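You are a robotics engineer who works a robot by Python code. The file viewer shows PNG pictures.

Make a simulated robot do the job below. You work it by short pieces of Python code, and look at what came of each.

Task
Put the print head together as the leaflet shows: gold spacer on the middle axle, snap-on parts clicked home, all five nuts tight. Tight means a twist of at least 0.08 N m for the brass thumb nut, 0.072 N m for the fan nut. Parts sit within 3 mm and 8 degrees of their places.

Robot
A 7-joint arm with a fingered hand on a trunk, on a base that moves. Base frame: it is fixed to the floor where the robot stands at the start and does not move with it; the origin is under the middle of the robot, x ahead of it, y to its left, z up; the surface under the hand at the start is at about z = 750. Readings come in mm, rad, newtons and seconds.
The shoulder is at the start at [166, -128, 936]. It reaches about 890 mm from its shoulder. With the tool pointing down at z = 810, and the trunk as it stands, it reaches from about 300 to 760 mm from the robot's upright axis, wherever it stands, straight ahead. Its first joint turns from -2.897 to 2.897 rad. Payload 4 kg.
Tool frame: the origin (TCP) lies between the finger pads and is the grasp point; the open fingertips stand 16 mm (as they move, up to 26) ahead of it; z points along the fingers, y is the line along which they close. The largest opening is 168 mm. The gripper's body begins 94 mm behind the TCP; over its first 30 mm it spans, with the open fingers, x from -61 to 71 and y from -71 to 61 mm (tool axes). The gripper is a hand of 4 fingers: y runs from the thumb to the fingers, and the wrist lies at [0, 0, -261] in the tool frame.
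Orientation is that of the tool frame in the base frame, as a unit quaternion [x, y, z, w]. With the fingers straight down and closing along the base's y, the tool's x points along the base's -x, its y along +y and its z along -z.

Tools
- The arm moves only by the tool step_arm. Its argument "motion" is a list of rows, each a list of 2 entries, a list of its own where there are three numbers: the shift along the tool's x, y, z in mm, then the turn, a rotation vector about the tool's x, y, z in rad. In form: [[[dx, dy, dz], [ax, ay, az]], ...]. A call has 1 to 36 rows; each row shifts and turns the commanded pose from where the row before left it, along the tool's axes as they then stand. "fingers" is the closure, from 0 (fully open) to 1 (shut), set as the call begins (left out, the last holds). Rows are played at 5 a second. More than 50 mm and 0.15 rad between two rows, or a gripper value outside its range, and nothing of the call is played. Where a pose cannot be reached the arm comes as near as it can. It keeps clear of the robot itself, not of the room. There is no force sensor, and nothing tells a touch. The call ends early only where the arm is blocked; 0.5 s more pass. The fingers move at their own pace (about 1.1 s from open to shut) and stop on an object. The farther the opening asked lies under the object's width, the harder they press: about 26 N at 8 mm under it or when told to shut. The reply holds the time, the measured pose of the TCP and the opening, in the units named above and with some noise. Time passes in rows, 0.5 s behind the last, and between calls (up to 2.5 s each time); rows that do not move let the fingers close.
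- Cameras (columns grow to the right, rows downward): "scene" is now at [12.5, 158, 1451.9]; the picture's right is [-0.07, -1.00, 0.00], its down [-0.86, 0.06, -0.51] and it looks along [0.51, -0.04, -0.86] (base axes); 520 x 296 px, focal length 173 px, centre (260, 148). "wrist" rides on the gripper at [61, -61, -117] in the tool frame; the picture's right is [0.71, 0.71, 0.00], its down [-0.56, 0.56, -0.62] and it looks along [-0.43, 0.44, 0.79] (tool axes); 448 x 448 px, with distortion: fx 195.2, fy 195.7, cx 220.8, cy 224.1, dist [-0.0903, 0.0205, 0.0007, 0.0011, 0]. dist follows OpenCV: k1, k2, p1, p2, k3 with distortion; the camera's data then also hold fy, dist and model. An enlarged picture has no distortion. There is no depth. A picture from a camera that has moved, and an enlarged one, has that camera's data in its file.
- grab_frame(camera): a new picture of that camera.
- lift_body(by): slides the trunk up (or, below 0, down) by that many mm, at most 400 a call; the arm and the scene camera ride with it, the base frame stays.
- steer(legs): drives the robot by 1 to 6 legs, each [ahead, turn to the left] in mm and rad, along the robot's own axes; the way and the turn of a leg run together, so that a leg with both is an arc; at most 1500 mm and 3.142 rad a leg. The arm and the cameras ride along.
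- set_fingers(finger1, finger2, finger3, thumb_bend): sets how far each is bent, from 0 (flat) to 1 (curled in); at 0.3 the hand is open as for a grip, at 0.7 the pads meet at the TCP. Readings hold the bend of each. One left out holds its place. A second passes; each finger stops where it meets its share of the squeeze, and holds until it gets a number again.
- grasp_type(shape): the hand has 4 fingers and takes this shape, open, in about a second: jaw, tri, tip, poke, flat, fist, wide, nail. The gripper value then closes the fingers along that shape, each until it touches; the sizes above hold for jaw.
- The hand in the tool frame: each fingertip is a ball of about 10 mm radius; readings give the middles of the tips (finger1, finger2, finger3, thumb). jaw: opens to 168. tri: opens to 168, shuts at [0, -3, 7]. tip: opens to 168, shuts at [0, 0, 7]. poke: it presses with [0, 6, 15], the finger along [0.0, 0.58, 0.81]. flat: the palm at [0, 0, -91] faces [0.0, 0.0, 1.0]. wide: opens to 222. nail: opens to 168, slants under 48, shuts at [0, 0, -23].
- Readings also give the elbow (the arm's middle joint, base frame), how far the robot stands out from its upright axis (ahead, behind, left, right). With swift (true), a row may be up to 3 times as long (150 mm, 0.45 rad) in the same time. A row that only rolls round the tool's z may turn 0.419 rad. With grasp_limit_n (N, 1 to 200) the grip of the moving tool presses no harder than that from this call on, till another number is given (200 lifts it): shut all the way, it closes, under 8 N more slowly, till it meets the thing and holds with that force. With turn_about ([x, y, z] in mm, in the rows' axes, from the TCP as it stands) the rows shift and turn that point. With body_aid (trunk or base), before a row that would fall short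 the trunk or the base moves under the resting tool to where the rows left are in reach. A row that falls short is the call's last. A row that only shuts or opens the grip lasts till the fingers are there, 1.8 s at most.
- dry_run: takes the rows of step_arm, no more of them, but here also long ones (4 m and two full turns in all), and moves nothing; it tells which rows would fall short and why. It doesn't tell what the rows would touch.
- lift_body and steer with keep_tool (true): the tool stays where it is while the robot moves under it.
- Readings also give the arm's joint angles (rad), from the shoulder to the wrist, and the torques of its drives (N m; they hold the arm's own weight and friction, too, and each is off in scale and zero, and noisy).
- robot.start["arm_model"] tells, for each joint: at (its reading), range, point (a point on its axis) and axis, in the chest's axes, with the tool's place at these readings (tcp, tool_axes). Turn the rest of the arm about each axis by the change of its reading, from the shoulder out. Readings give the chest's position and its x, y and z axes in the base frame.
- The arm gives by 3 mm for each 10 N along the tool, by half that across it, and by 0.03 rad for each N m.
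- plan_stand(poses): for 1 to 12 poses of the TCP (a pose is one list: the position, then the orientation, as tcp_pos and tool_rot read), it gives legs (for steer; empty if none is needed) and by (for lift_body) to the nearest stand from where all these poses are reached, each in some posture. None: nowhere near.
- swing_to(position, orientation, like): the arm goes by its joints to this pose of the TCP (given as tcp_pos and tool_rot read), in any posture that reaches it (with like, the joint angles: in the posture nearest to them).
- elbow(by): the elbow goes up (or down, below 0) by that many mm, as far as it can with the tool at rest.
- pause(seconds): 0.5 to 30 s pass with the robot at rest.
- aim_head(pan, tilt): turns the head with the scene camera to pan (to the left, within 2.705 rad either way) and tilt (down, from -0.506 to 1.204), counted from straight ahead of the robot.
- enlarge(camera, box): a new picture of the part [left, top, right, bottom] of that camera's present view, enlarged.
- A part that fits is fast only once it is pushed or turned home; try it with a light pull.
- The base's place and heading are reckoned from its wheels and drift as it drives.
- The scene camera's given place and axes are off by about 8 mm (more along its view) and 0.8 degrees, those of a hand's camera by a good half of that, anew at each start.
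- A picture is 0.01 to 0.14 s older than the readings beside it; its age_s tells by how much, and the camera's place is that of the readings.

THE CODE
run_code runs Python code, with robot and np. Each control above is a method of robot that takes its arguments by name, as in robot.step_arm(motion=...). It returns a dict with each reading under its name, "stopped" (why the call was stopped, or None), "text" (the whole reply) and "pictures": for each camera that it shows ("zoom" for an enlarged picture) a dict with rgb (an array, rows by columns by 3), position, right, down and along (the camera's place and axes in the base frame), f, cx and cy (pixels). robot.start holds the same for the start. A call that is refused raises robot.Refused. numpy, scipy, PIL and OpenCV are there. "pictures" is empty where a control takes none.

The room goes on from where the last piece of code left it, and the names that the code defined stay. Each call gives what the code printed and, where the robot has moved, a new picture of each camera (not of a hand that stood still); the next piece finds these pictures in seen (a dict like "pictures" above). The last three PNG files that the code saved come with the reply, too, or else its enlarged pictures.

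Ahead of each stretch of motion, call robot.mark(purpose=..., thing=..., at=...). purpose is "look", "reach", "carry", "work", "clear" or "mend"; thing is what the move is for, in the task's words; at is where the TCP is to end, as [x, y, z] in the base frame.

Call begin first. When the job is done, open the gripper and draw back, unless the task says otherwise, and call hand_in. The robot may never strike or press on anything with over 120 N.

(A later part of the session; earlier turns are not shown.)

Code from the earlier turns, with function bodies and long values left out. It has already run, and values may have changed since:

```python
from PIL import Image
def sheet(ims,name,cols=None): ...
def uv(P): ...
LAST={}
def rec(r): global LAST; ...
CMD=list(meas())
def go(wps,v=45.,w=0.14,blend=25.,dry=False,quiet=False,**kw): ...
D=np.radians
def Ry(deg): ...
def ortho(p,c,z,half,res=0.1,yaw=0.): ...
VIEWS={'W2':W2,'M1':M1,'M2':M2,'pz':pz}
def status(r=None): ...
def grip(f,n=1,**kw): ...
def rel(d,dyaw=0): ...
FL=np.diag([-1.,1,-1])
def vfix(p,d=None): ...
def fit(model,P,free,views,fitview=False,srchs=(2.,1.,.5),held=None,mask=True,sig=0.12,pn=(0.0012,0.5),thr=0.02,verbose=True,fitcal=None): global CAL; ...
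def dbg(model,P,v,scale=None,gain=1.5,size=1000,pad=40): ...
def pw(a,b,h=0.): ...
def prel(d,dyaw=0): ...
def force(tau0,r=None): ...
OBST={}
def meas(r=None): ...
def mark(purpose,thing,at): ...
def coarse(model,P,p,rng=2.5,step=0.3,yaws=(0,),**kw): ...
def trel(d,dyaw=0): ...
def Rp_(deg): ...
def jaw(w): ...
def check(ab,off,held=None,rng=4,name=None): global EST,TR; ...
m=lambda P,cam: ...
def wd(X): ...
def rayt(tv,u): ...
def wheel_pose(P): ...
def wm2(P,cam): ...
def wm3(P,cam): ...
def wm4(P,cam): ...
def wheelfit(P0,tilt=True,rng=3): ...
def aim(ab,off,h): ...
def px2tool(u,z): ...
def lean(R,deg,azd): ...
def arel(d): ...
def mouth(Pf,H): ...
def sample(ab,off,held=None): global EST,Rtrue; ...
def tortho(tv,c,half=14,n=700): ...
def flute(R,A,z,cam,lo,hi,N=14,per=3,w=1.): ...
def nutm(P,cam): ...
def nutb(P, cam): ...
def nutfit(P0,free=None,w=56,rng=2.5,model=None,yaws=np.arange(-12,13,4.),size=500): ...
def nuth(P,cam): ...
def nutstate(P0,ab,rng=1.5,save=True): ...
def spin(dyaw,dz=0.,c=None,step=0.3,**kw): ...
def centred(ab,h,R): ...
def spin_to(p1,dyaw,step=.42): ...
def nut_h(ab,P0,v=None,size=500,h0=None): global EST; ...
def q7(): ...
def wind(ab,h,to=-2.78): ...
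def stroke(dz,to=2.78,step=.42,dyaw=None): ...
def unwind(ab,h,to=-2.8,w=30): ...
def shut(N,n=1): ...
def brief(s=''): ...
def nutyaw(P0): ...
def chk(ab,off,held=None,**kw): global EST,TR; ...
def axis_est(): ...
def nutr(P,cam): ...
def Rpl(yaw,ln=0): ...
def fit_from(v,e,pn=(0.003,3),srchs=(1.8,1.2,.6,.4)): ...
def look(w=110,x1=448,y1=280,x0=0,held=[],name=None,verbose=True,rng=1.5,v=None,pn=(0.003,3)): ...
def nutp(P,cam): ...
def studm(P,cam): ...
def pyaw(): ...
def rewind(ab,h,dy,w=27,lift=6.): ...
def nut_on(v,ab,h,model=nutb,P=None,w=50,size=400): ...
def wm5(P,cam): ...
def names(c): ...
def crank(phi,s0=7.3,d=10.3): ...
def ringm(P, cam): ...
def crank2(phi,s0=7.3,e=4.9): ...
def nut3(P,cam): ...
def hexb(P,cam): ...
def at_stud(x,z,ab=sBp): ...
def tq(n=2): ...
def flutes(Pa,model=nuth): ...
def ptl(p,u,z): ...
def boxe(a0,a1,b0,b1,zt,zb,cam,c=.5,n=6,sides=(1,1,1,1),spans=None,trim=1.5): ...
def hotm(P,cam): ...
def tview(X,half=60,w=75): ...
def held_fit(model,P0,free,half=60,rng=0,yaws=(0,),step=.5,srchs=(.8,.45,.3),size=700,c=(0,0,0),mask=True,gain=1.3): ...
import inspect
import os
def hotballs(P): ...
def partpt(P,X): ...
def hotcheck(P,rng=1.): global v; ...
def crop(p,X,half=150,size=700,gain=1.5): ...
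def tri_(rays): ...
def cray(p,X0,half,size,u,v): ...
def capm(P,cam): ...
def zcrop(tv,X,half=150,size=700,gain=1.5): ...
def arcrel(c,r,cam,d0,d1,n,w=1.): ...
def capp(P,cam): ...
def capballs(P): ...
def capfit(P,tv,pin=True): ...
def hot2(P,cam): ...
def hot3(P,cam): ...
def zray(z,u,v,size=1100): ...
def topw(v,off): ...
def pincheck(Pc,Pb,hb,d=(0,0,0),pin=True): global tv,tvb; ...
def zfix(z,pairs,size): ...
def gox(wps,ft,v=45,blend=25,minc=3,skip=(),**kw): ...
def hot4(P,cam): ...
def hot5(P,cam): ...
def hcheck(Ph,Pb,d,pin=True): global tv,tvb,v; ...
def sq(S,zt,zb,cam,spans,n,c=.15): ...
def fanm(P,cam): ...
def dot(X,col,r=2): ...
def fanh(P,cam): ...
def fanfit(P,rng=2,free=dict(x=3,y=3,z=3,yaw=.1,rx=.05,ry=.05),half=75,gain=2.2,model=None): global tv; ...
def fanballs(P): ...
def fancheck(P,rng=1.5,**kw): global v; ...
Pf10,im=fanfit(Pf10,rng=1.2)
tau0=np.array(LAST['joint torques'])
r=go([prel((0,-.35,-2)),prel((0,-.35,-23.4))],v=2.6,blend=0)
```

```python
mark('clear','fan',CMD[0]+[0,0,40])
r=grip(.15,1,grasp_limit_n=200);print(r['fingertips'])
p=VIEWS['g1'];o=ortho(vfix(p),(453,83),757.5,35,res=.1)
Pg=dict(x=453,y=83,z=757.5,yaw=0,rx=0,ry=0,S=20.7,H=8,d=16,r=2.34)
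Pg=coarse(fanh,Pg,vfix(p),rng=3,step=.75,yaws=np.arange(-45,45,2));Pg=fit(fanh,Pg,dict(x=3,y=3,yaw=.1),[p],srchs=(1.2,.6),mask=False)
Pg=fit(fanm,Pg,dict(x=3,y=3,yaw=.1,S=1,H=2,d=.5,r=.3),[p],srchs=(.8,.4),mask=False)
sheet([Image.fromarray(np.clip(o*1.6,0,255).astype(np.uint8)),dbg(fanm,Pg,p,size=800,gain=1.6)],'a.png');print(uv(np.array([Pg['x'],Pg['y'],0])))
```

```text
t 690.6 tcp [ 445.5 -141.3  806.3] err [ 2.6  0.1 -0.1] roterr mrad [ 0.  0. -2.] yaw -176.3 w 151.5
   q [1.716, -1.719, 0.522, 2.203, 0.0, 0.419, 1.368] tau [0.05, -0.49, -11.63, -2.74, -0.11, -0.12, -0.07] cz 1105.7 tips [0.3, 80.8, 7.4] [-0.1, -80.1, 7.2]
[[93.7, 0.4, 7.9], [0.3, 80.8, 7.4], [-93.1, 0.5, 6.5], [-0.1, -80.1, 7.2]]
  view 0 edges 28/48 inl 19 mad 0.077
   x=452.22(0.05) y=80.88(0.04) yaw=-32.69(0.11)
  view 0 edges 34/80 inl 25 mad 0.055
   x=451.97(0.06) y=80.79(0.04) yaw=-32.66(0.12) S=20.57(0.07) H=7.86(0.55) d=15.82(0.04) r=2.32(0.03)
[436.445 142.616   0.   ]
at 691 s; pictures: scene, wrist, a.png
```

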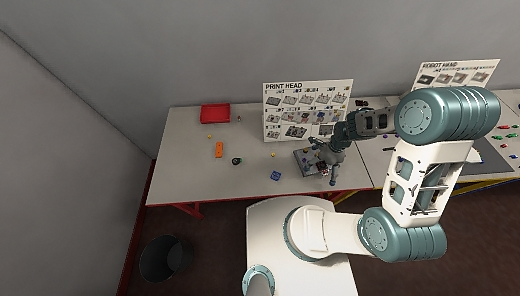

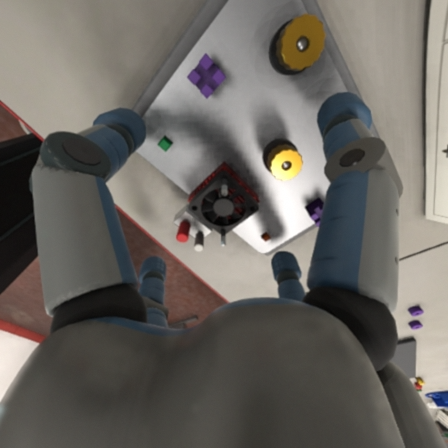

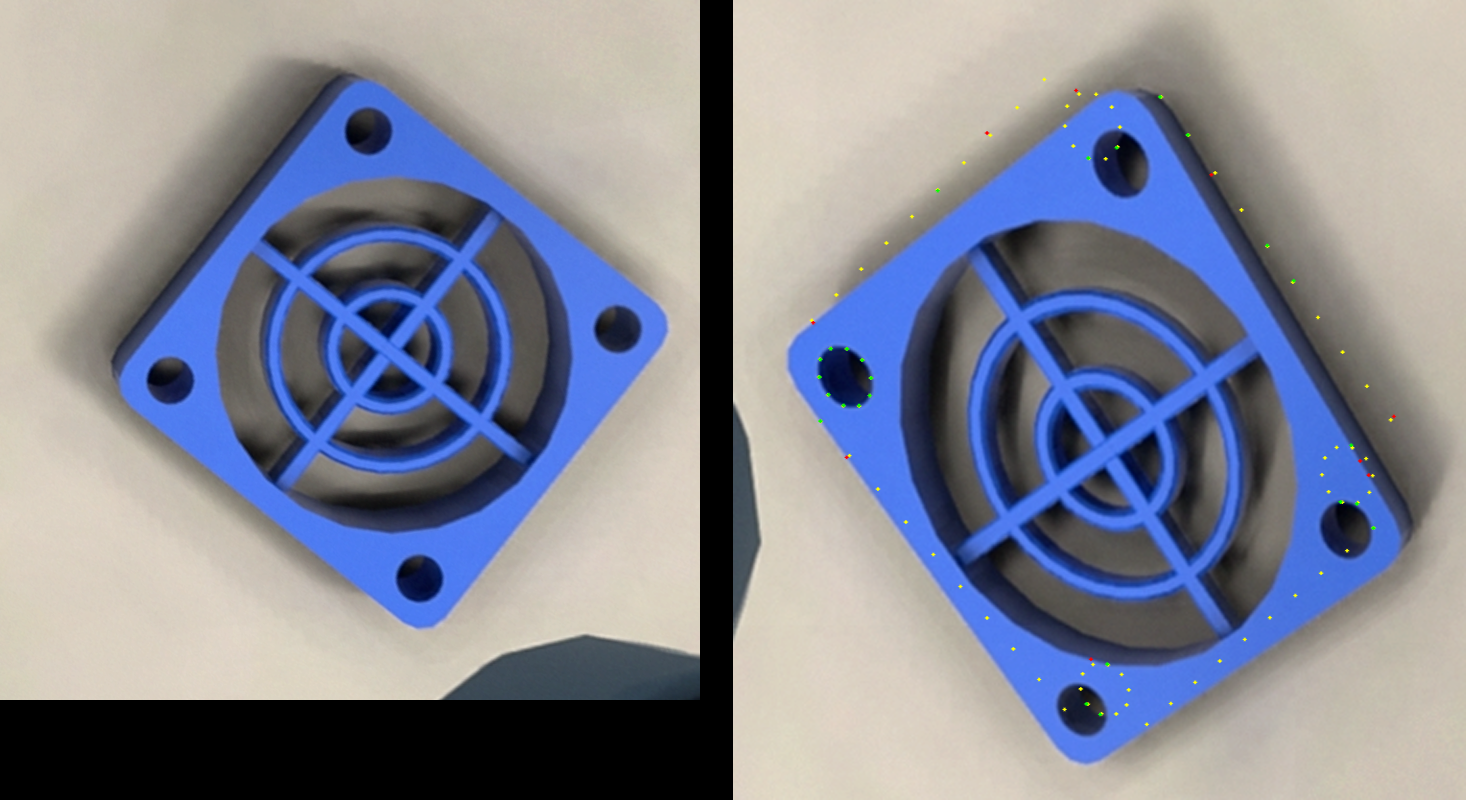

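```python
print(LAST['shape'],LAST['bend'])
Pg=fit(fanh,dict(Pg,x=452.6,y=78.6,yaw=D(-38.4),d=16,r=2.34,S=20.7,H=8),dict(x=3,y=3,yaw=.1),[p],srchs=(1.2,.6),mask=False)
Pg=fit(fanm,Pg,dict(x=3,y=3,z=2,yaw=.1,S=1,H=2,r=.3),[p],srchs=(.8,.4),mask=False)
go([rel((0,0,36))],v=20)
OBST['sink']=(*pw(-55,0)[:2],28,796);OBST.pop('guard',None)
Rh=Ry(np.degrees(Pg['yaw'])+270);pg=np.array([Pg['x'],Pg['y'],769.+26])-[2.3,1.5,0]
wps=[rel((14,40,8),8),(np.array([468,20,838.]),Ry(222)),(pg+[0,-2,16],Rh),(pg,Rh)]
mark('reach','guard',pg-[0,0,26])
if gox(wps,jaw(62),v=40,blend=20,fingers=1-60/168):
    print(LAST['shape'],LAST['fingertips'])
    t,R=meas();X=(R@FL).T@(np.array([Pg['x'],Pg['y'],756.8])-t-[1,2,0])
    Pg1,im=fanfit(dict(Pg,x=X[0],y=X[1],z=X[2],yaw=D(90)),rng=3,gain=1.5,free=dict(x=3,y=3,z=3,yaw=.1,S=.3,H=1.5));im.save('a.png')
```

```text
jaw [0.3, 0.36, 0.3, 0.36]
  view 0 edges 48/48 inl 48 mad 0.073
   x=452.51(0.03) y=78.58(0.03) yaw=-38.47(0.07)
  view 0 edges 80/80 inl 80 mad 0.009
   x=452.27(0.06) y=78.34(0.06) z=756.42(0.26) yaw=-38.47(0.06) S=20.69(0.03) H=8.17(0.23) r=2.31(0.02)
t 692.7 tcp [ 445.8 -142.8  841.9] err [ 2.9 -1.4 -0.5] roterr mrad [ 0.  0. -2.] yaw -176.3 w 143.3
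   q [1.71, -1.714, 0.4, 2.217, 0.0, 0.525, 1.368] tau [0.34, -0.34, -10.99, -3.09, -0.11, -0.01, -0.04] cz 1105.7 tips [0.3, 80.8, 7.4] [-0.7, -81.3, 6.6]
clear {'ik': (-0.0, 22), 'arm-leaf': (278.8, 13), 'hand-leaf': (151.4, 3), 'wall': (411.0, 3), 'table': (25.5, 22)} q [ 1.35 -2.12  0.57  2.19 -0.    0.38  1.3 ]
t 694.9 tcp [451.8  75.1 796.8] err [ 1.8 -1.7  1.8] roterr mrad [ 4. -5.  3.] yaw -128.3 w 59.1
   q [1.288, -2.063, 0.539, 2.231, -0.002, 0.367, 1.302] tau [0.87, -0.41, -12.16, -2.25, -0.22, -0.16, -0.09] cz 1104.0 tips [-0.1, 40.3, 6.6] [0.1, -39.0, 6.7]
jaw [[38.7, 0.0, 6.2], [-0.1, 40.3, 6.6], [-39.7, 0.6, 6.9], [0.1, -39.0, 6.7]]
  view 0 edges 79/80 inl 79 mad 0.014
   x=-1.83(0.07) y=-1.67(0.08) z=-39.43(0.20) yaw=89.76(0.06) S=20.71(0.04) H=7.80(0.26)
at 695 s; pictures: scene, wrist, a.png
```

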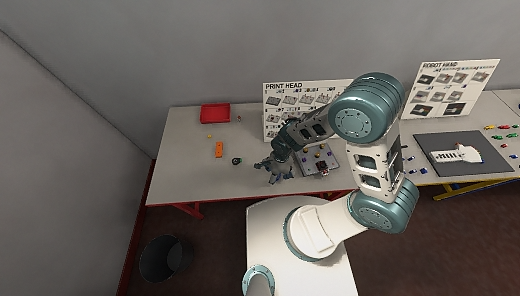

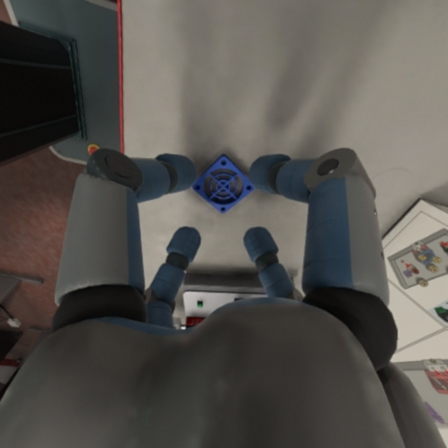

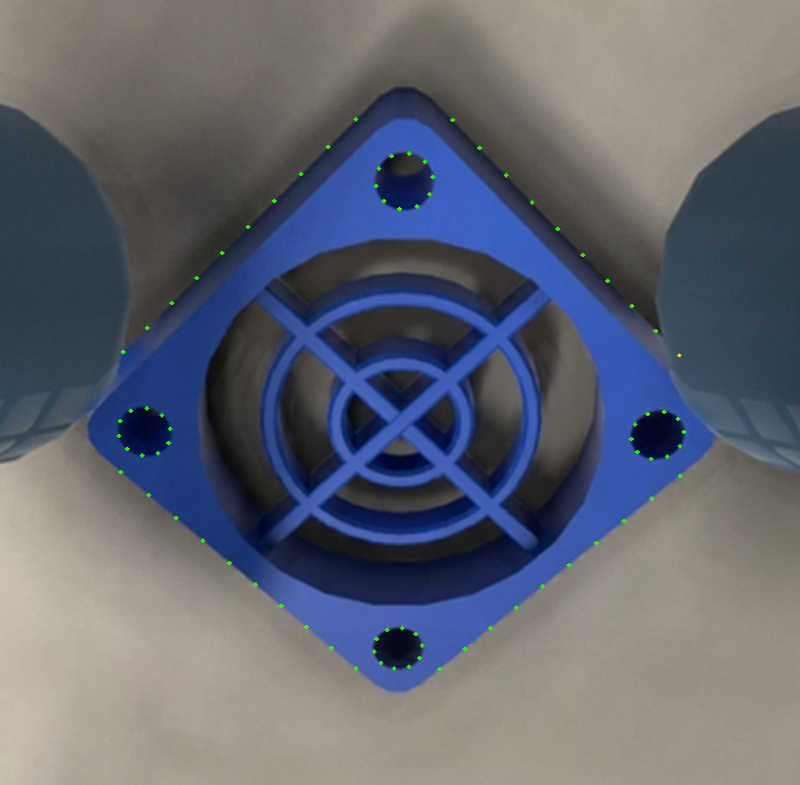

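```python
tau0=np.array(LAST['joint torques'])
go([trel((-2.4,-2.1,-9)),trel((-2.4,-2.1,-28.3))],v=9,blend=4,fingers=1-49/168);print(force(tau0))
Pg2,im1=fanfit(dict(Pg1,x=.6,y=.4,z=-11,H=8),rng=2,gain=1.5)
ok=Pg2['z']>-11.5 and np.hypot(Pg2['x']-.6,Pg2['y']-.3)<2
if ok:
    r=shut(4.5,3);status(r);print(r['fingertips'],force(tau0))
    Pg3,im2=fanfit(dict(Pg2,held=1),rng=1.5,gain=1.5);sheet([im1,im2],'a.png')
else: im1.save('a.png')
```

```text
t 696.3 tcp [452.1  80.3 767.6] err [2.3 0.3 0.9] roterr mrad [ 4. -5.  3.] yaw -128.3 w 48.5
   q [1.267, -2.058, 0.642, 2.21, -0.002, 0.284, 1.319] tau [-0.52, -0.65, -11.18, -2.03, -0.14, -0.23, -0.01] cz 1104.0 tips [0.4, 33.7, 6.6] [-0.2, -33.5, 6.6]
[ 0.377  0.264 -3.79 ]
  view 0 edges 80/80 inl 80 mad 0.024
   x=1.13(0.06) y=0.96(0.06) z=-11.10(0.13) yaw=89.85(0.09) rx=-0.35(0.18) ry=-0.12(0.18)
t 697.5 tcp [452.2  80.3 767.9] err [2.4 0.3 1.2] roterr mrad [ 4. -5.  3.] yaw -128.3 w 34.9
   q [1.267, -2.058, 0.642, 2.21, -0.002, 0.286, 1.318] tau [0.2, -0.51, -11.41, -1.89, -0.07, -0.17, -0.07] cz 1104.0 tips [0.6, 27.4, 7.0] [0.6, -27.0, 6.6]
[[26.7, -0.5, 6.6], [0.6, 27.4, 7.0], [-26.4, 0.5, 7.0], [0.6, -27.0, 6.6]] [ 0.272 -0.201 -2.77 ]
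  view 0 edges 75/80 inl 72 mad 0.020
   x=0.80(0.07) y=0.31(0.07) z=-11.51(0.15) yaw=89.78(0.08) rx=-0.32(0.17) ry=-0.14(0.18)
at 697 s; pictures: scene, wrist, a.png
```

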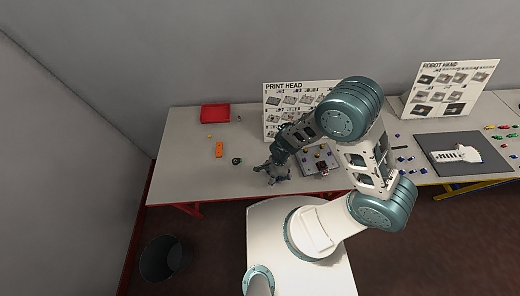

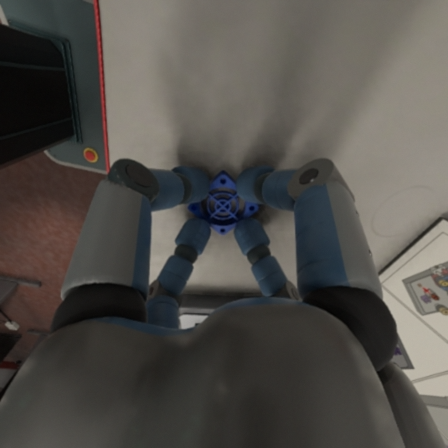

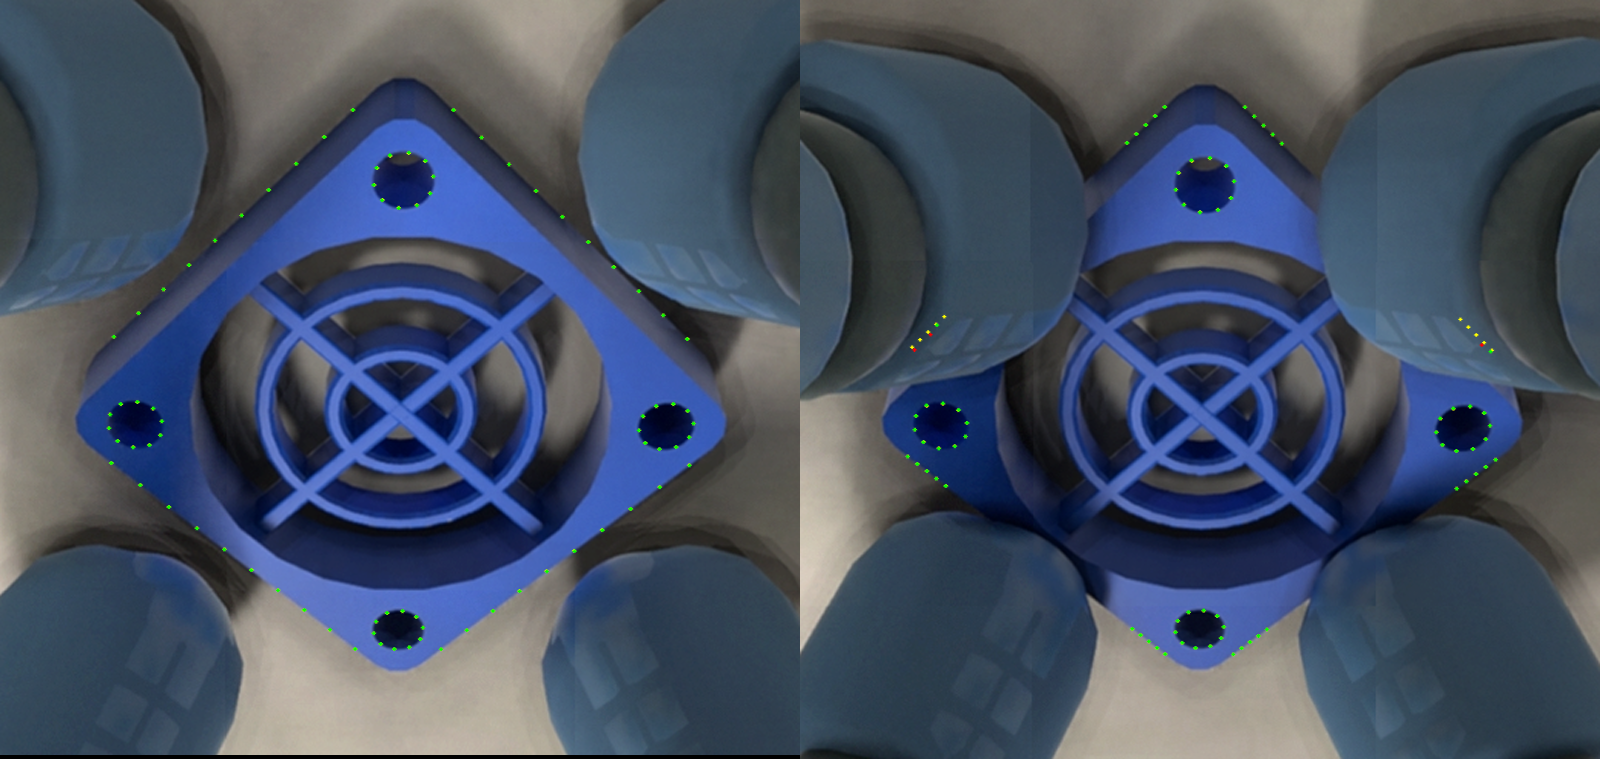

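```python
mark('carry','guard',pw(-55,0,50))
go([rel((0,0,9))],v=4)
Pg4,im=fanfit(Pg3,rng=1.5,gain=1.5);im.save('a.png');print(LAST['fingertips'])
```

```text
t 698.8 tcp [451.7  79.5 777.8] err [ 1.9 -0.5  2.1] roterr mrad [ 4. -5.  3.] yaw -128.3 w 18.7
   q [1.269, -2.058, 0.606, 2.22, -0.002, 0.311, 1.318] tau [0.01, -0.67, -11.77, -2.22, -0.1, -0.02, -0.03] cz 1104.0 tips [0.4, 19.9, 7.2] [0.1, -17.5, 7.4]
  view 0 edges 22/80 inl 19 mad 0.087
   x=-0.22(0.18) y=-1.40(0.15) z=-9.72(0.41) yaw=93.20(0.19) rx=1.19(0.59) ry=-1.44(0.54)
[[21.2, -0.2, 6.9], [0.4, 19.9, 7.2], [-19.0, 0.3, 7.5], [0.1, -17.5, 7.4]]
at 699 s; pictures: scene, wrist, a.png
```

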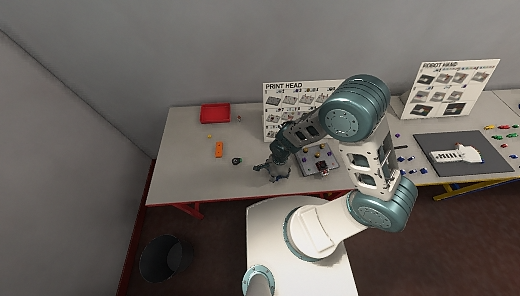

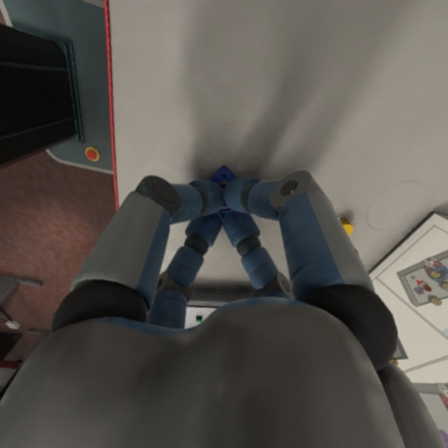

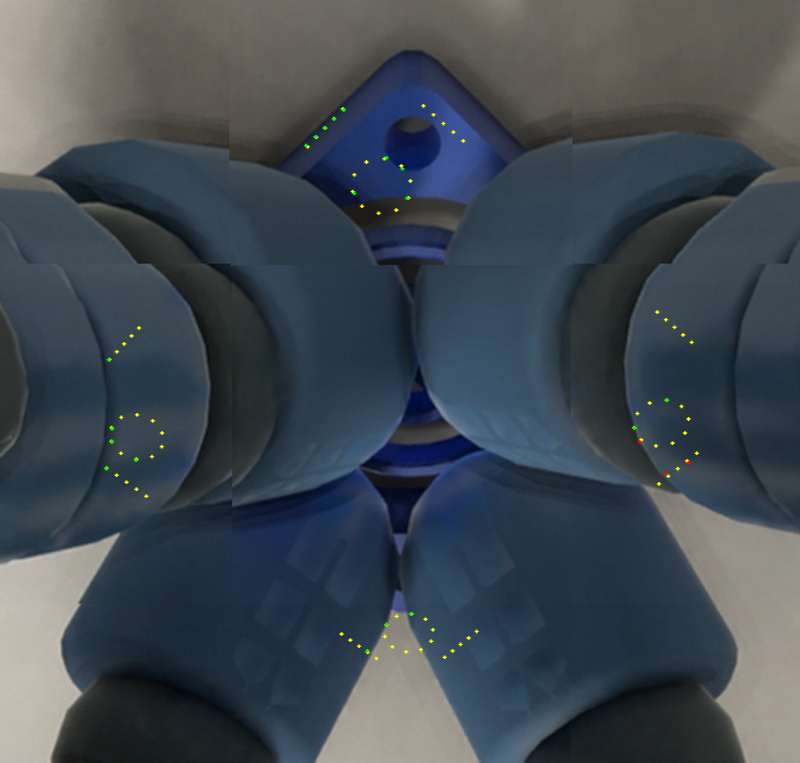

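```python
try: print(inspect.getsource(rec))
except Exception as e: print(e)
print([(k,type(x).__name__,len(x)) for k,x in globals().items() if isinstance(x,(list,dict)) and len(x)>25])
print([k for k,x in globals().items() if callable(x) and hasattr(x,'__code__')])
import subprocess;print(subprocess.run('wc printed.txt; ls -la . .link .mark .new .shown | head -40; head -c 600 now.json',shell=True,capture_output=True,text=True).stdout)
```

```text
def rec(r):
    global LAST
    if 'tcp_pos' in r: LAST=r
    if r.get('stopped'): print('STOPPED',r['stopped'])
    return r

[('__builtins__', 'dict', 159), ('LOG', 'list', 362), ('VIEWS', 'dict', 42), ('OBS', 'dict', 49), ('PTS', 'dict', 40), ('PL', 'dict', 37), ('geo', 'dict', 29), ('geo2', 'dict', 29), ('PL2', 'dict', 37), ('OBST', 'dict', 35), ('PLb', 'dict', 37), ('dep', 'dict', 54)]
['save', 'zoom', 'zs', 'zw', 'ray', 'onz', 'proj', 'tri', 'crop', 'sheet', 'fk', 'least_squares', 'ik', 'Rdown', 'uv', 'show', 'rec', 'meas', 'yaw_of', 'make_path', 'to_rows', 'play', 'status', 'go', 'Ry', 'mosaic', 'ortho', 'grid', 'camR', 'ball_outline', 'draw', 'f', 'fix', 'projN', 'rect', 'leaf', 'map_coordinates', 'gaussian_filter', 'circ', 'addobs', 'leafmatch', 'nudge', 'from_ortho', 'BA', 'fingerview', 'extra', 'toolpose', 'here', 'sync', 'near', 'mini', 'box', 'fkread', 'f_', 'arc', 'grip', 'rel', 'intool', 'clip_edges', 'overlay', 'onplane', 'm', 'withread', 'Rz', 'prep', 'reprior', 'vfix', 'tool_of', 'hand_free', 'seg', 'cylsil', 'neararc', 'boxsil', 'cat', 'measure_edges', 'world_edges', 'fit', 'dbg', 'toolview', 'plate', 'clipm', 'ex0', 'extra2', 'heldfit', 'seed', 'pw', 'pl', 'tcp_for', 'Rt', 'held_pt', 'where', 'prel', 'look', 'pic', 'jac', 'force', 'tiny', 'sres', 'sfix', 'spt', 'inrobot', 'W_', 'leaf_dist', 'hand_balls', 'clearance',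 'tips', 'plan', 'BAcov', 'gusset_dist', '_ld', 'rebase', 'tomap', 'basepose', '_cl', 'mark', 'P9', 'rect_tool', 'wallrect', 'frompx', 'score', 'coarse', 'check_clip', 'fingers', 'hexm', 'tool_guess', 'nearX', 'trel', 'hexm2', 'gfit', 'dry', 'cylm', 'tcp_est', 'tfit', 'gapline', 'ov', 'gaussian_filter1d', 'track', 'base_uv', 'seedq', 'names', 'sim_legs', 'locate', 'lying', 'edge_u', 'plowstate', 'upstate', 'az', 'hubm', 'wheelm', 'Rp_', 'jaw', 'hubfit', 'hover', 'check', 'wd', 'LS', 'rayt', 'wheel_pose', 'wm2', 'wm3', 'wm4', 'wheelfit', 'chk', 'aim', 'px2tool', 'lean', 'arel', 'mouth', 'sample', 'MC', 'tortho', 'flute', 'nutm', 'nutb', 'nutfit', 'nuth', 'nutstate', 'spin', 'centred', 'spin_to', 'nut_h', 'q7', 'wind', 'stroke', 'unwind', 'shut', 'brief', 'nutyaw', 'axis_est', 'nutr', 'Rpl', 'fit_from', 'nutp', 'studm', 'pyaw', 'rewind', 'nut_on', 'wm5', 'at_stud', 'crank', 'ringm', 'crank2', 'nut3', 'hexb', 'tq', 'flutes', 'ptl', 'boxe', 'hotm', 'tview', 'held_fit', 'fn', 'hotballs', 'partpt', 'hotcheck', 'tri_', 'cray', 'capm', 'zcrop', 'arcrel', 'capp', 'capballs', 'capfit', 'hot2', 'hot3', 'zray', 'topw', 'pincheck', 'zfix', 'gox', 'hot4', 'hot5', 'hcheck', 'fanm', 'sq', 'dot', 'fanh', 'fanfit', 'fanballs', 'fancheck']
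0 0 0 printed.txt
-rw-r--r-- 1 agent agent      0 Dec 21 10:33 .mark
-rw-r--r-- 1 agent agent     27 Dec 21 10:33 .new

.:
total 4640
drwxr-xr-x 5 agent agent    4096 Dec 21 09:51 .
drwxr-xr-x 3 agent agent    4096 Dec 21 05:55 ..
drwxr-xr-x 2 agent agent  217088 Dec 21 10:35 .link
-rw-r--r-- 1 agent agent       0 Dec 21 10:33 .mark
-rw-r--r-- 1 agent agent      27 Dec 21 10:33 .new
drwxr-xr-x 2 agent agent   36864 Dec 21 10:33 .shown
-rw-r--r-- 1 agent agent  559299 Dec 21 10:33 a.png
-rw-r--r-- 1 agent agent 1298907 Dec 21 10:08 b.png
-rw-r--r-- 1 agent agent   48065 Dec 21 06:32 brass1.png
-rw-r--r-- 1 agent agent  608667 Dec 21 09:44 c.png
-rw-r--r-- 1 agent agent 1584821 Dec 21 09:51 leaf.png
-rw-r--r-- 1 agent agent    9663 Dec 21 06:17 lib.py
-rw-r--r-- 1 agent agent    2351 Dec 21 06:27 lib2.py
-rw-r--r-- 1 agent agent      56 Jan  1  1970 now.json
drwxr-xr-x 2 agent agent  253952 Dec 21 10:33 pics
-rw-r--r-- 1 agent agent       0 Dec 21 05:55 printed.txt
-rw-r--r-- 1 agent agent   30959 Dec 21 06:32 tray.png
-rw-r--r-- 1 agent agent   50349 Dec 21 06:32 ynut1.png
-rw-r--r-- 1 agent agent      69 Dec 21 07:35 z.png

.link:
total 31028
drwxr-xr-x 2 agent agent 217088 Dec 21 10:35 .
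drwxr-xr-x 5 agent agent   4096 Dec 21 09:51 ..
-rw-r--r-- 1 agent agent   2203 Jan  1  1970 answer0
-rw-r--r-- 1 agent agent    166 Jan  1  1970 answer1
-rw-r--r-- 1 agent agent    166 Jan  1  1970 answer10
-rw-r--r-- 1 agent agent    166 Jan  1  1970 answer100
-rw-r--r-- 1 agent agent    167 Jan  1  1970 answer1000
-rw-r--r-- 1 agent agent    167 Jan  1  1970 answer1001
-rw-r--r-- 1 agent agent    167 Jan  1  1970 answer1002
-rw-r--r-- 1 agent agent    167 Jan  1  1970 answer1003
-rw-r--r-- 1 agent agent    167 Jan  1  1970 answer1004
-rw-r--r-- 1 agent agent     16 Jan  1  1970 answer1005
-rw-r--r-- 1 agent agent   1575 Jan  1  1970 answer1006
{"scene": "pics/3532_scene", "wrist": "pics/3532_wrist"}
at 699 s; pictures: none, as the robot has not moved
```

```python
fs=sorted([f for f in os.listdir('pics') if f.endswith('_wrist.png')],key=lambda f:int(f.split('_')[0]));print(len(fs))
from PIL import ImageDraw
ims=[]
for f in fs[16:86]:
    im=Image.open('pics/'+f).convert('RGB').crop((144,130,304,290)).resize((200,200),Image.BICUBIC);im=Image.fromarray(np.clip(np.array(im)*1.4,0,255).astype(np.uint8));ImageDraw.Draw(im).text((3,3),f.split('_')[0],fill=(255,255,0));ims.append(im)
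sheet(ims,'a.png',10)
```

```text
284
at 699 s; pictures: a.png
```

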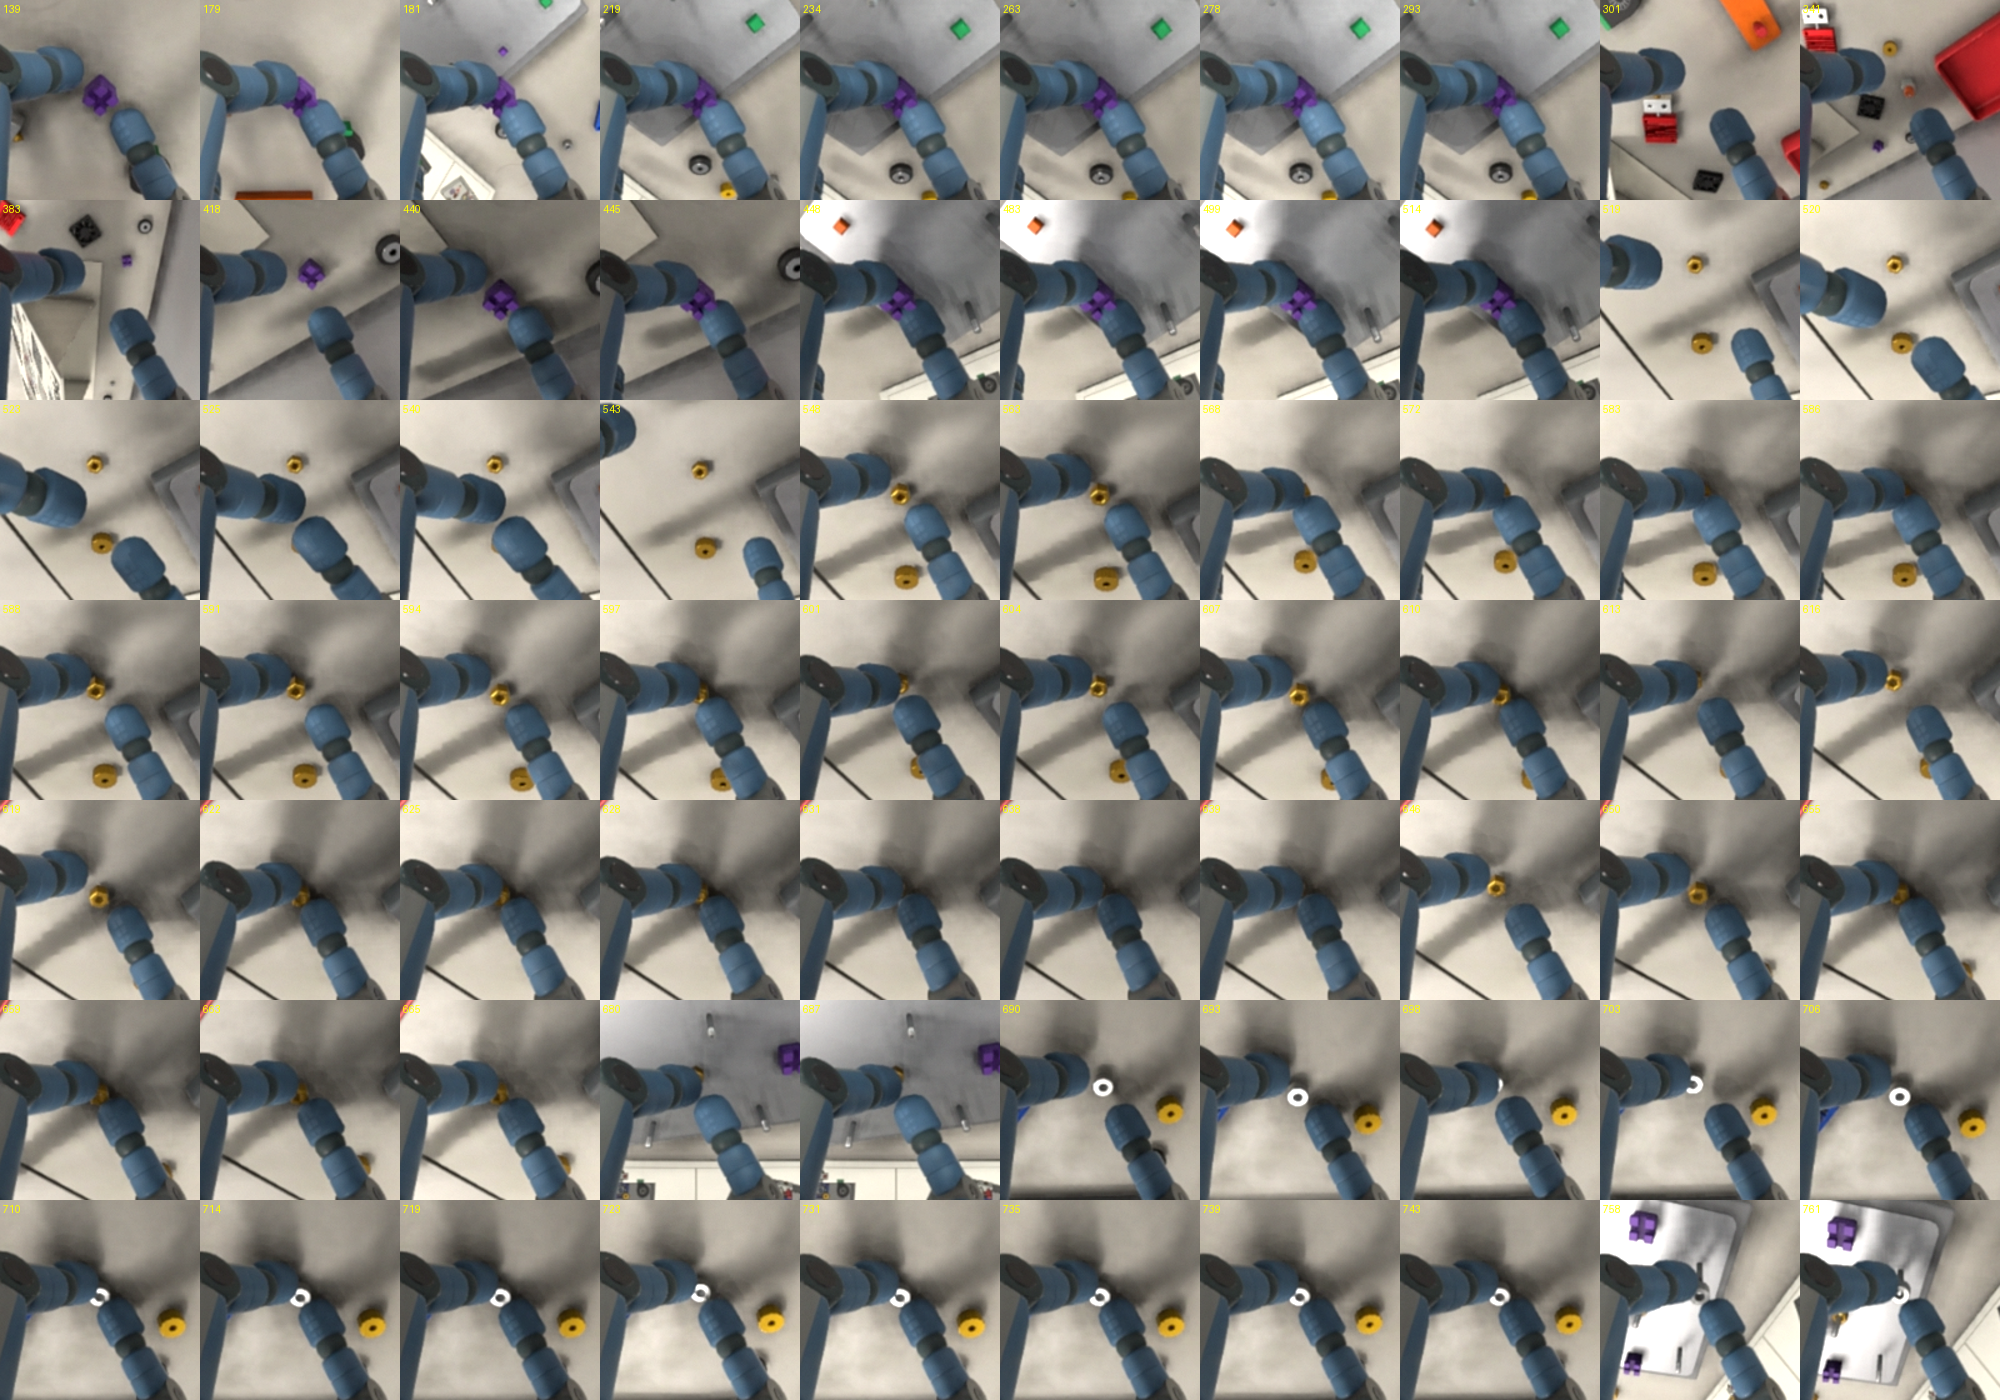

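```python
mark('mend','guard',CMD[0]-[0,0,9])
grip(1-50/168,1,grasp_limit_n=200)
Pg4,im1=fanfit(dict(Pg3,z=-21,held=0),rng=2,gain=1.5);tau0=np.array(LAST['joint torques'])
d=(Pg4['x']-.8,Pg4['y']-.3,-9.6);print(d)
go([trel((d[0],d[1],-2)),trel(d)],v=4,blend=1,fingers=1-45/168);print(force(tau0))
Pg5,im1=fanfit(dict(Pg4,x=.8,y=.3,z=-11),rng=1.5,gain=1.5);im1.save('a.png')
```

```text
t 700.2 tcp [451.7  79.4 777.7] err [ 1.9 -0.6  2. ] roterr mrad [ 4. -5.  3.] yaw -128.3 w 48.5
   q [1.269, -2.058, 0.606, 2.22, -0.002, 0.311, 1.318] tau [0.11, -0.65, -11.94, -2.27, -0.11, -0.07, -0.01] cz 1104.0 tips [-0.6, 33.7, 6.4] [-0.6, -35.2, 6.7]
  view 0 edges 77/80 inl 74 mad 0.021
   x=0.05(0.06) y=0.53(0.07) z=-20.95(0.16) yaw=89.77(0.09) rx=-0.29(0.19) ry=-0.17(0.19)
(np.float64(-0.7549245082197839), np.float64(0.23269008918305983), -9.6)
t 701.5 tcp [451.9  80.9 767.9] err [1.4 0.4 1.8] roterr mrad [ 4. -5.  3.] yaw -128.3 w 45.0
   q [1.262, -2.056, 0.641, 2.213, -0.002, 0.283, 1.321] tau [-0.09, -0.4, -11.96, -2.35, -0.11, -0.17, 0.0] cz 1104.0 tips [0.0, 32.0, 7.4] [-0.1, -32.8, 6.6]
[ 0.307  0.207 -0.471]
  view 0 edges 78/80 inl 77 mad 0.021
   x=0.19(0.06) y=0.82(0.06) z=-11.48(0.14) yaw=89.79(0.09) rx=-0.38(0.18) ry=-0.21(0.18)
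at 702 s; pictures: scene, wrist, a.png
```

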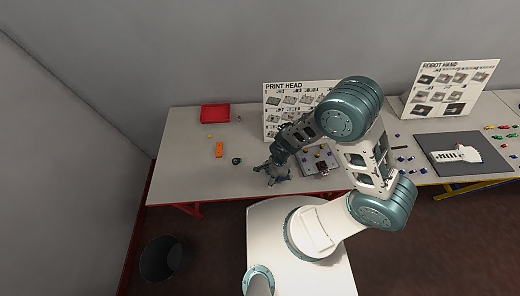

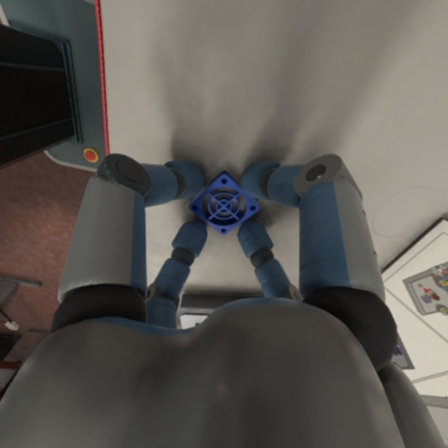

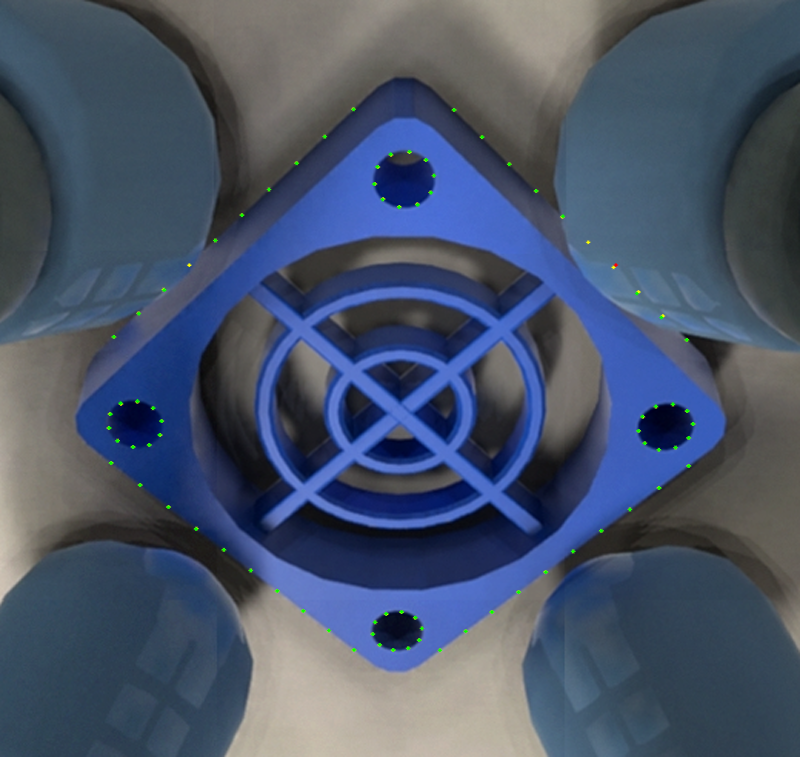

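```python
r=shut(1.5,3);status(r);print(r['fingertips'],force(tau0))
Pg6,im1=fanfit(dict(Pg5,held=1),rng=1.2,gain=1.5)
r=go([rel((0,0,-2.5))],v=2);print(r['fingertips'],force(tau0))
Pg7,im2=fanfit(dict(Pg6,z=-11),rng=1.2,gain=1.5);sheet([im1,im2],'a.png')
```

```text
t 702.7 tcp [451.8  80.9 768. ] err [1.3 0.4 1.9] roterr mrad [ 4. -5.  3.] yaw -128.3 w 37.2
   q [1.262, -2.056, 0.639, 2.215, -0.002, 0.283, 1.321] tau [0.1, -0.45, -12.01, -2.21, -0.07, -0.09, -0.03] cz 1104.0 tips [-0.3, 28.2, 6.4] [0.1, -28.4, 6.4]
[[28.1, -0.2, 7.2], [-0.3, 28.2, 6.4], [-27.6, 0.1, 5.9], [0.1, -28.4, 6.4]] [ 0.114 -0.096  0.026]
  view 0 edges 78/80 inl 75 mad 0.018
   x=1.15(0.07) y=0.08(0.07) z=-11.52(0.15) yaw=89.76(0.08) rx=-0.34(0.17) ry=-0.22(0.17)
t 703.5 tcp [451.9  81.5 766.9] err [1.4 1.  3.3] roterr mrad [ 4. -5.  3.] yaw -128.3 w 37.9
   q [1.26, -2.056, 0.644, 2.211, -0.002, 0.281, 1.323] tau [0.61, -0.37, -10.67, -1.36, -0.22, -0.36, -0.09] cz 1104.1 tips [-0.5, 28.1, 5.3] [0.4, -26.7, 5.4]
[[26.8, 0.0, 7.4], [-0.5, 28.1, 5.3], [-27.6, 0.1, 5.9], [0.4, -26.7, 5.4]] [ 0.44   0.592 -6.158]
  view 0 edges 76/80 inl 76 mad 0.018
   x=1.39(0.07) y=0.09(0.07) z=-10.72(0.14) yaw=89.80(0.08) rx=-0.24(0.17) ry=-0.14(0.17)
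at 704 s; pictures: scene, wrist, a.png
```

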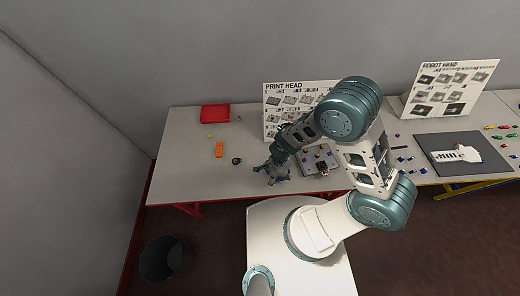

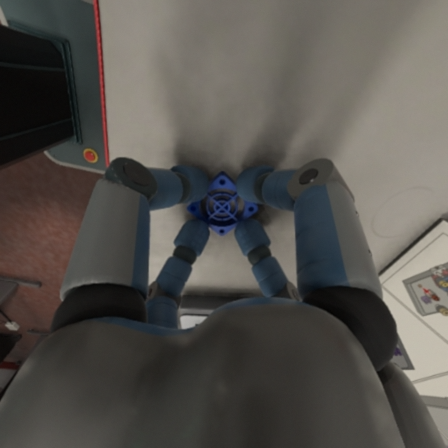

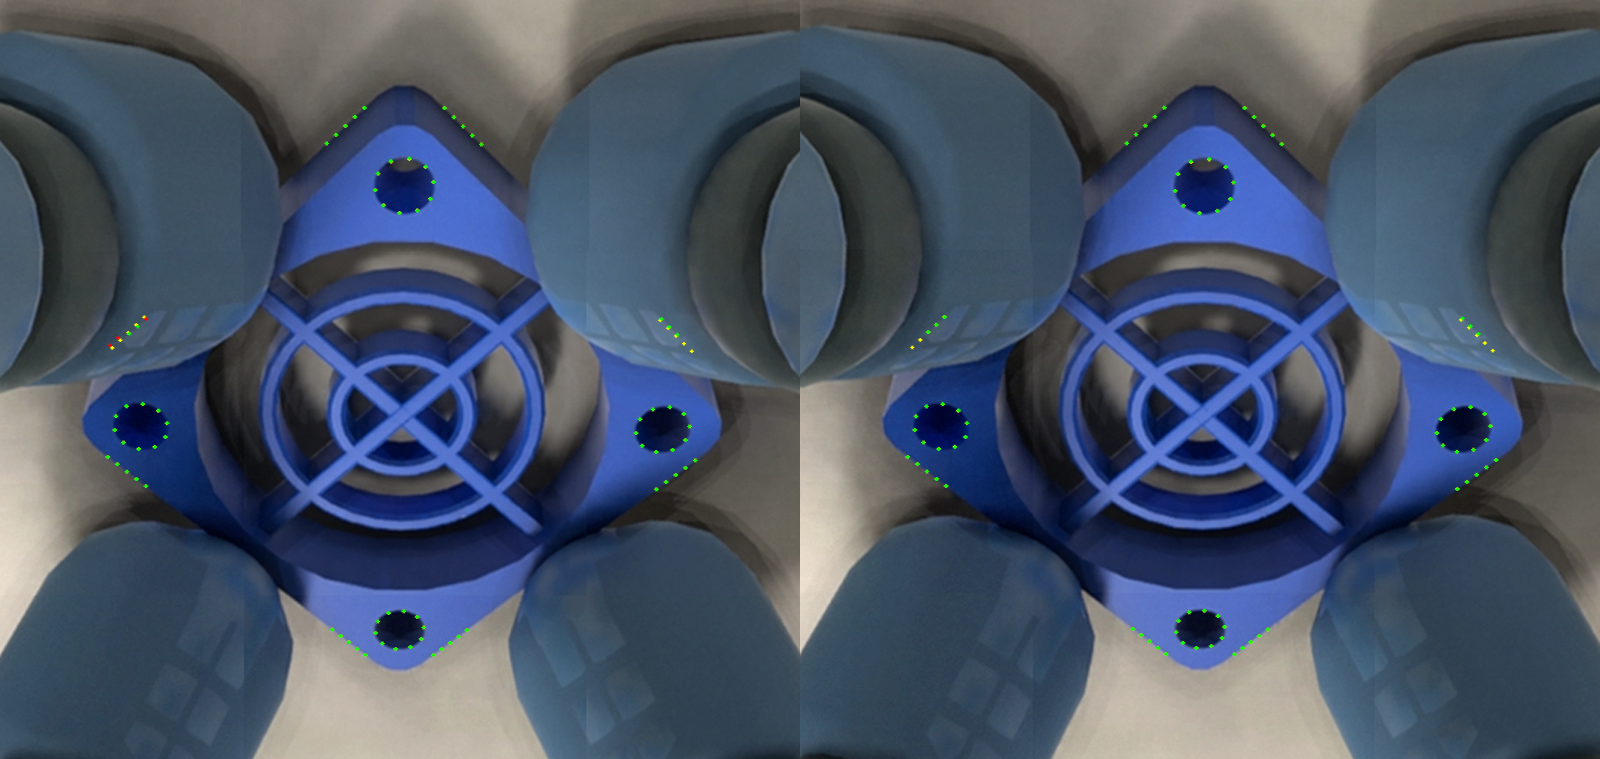

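```python
r=go([rel((0,0,9))],v=3);print(r['fingertips'],force(tau0))
Pg8,im2=fanfit(dict(Pg7,z=-11.5),rng=1.6,gain=1.5);im2.save('a.png')
```

```text
t 705.0 tcp [453.6  80.  773.2] err [ 3.1 -0.5  0.6] roterr mrad [ 4. -5.  3.] yaw -128.3 w 26.7
   q [1.26, -2.051, 0.616, 2.218, -0.002, 0.302, 1.319] tau [-0.14, -0.64, -11.8, -2.24, -0.1, -0.07, -0.01] cz 1104.0 tips [0.4, 24.3, 6.9] [-0.6, -22.6, 7.1]
[[22.3, -0.5, 6.9], [0.4, 24.3, 6.9], [-24.3, -0.4, 6.6], [-0.6, -22.6, 7.1]] [ 0.032  0.026 -0.491]
  view 0 edges 31/80 inl 26 mad 0.092
   x=2.99(0.17) y=0.31(0.15) z=-14.35(0.40) yaw=91.88(0.24) rx=-1.20(0.45) ry=-1.77(0.57)
at 705 s; pictures: scene, wrist, a.png
```

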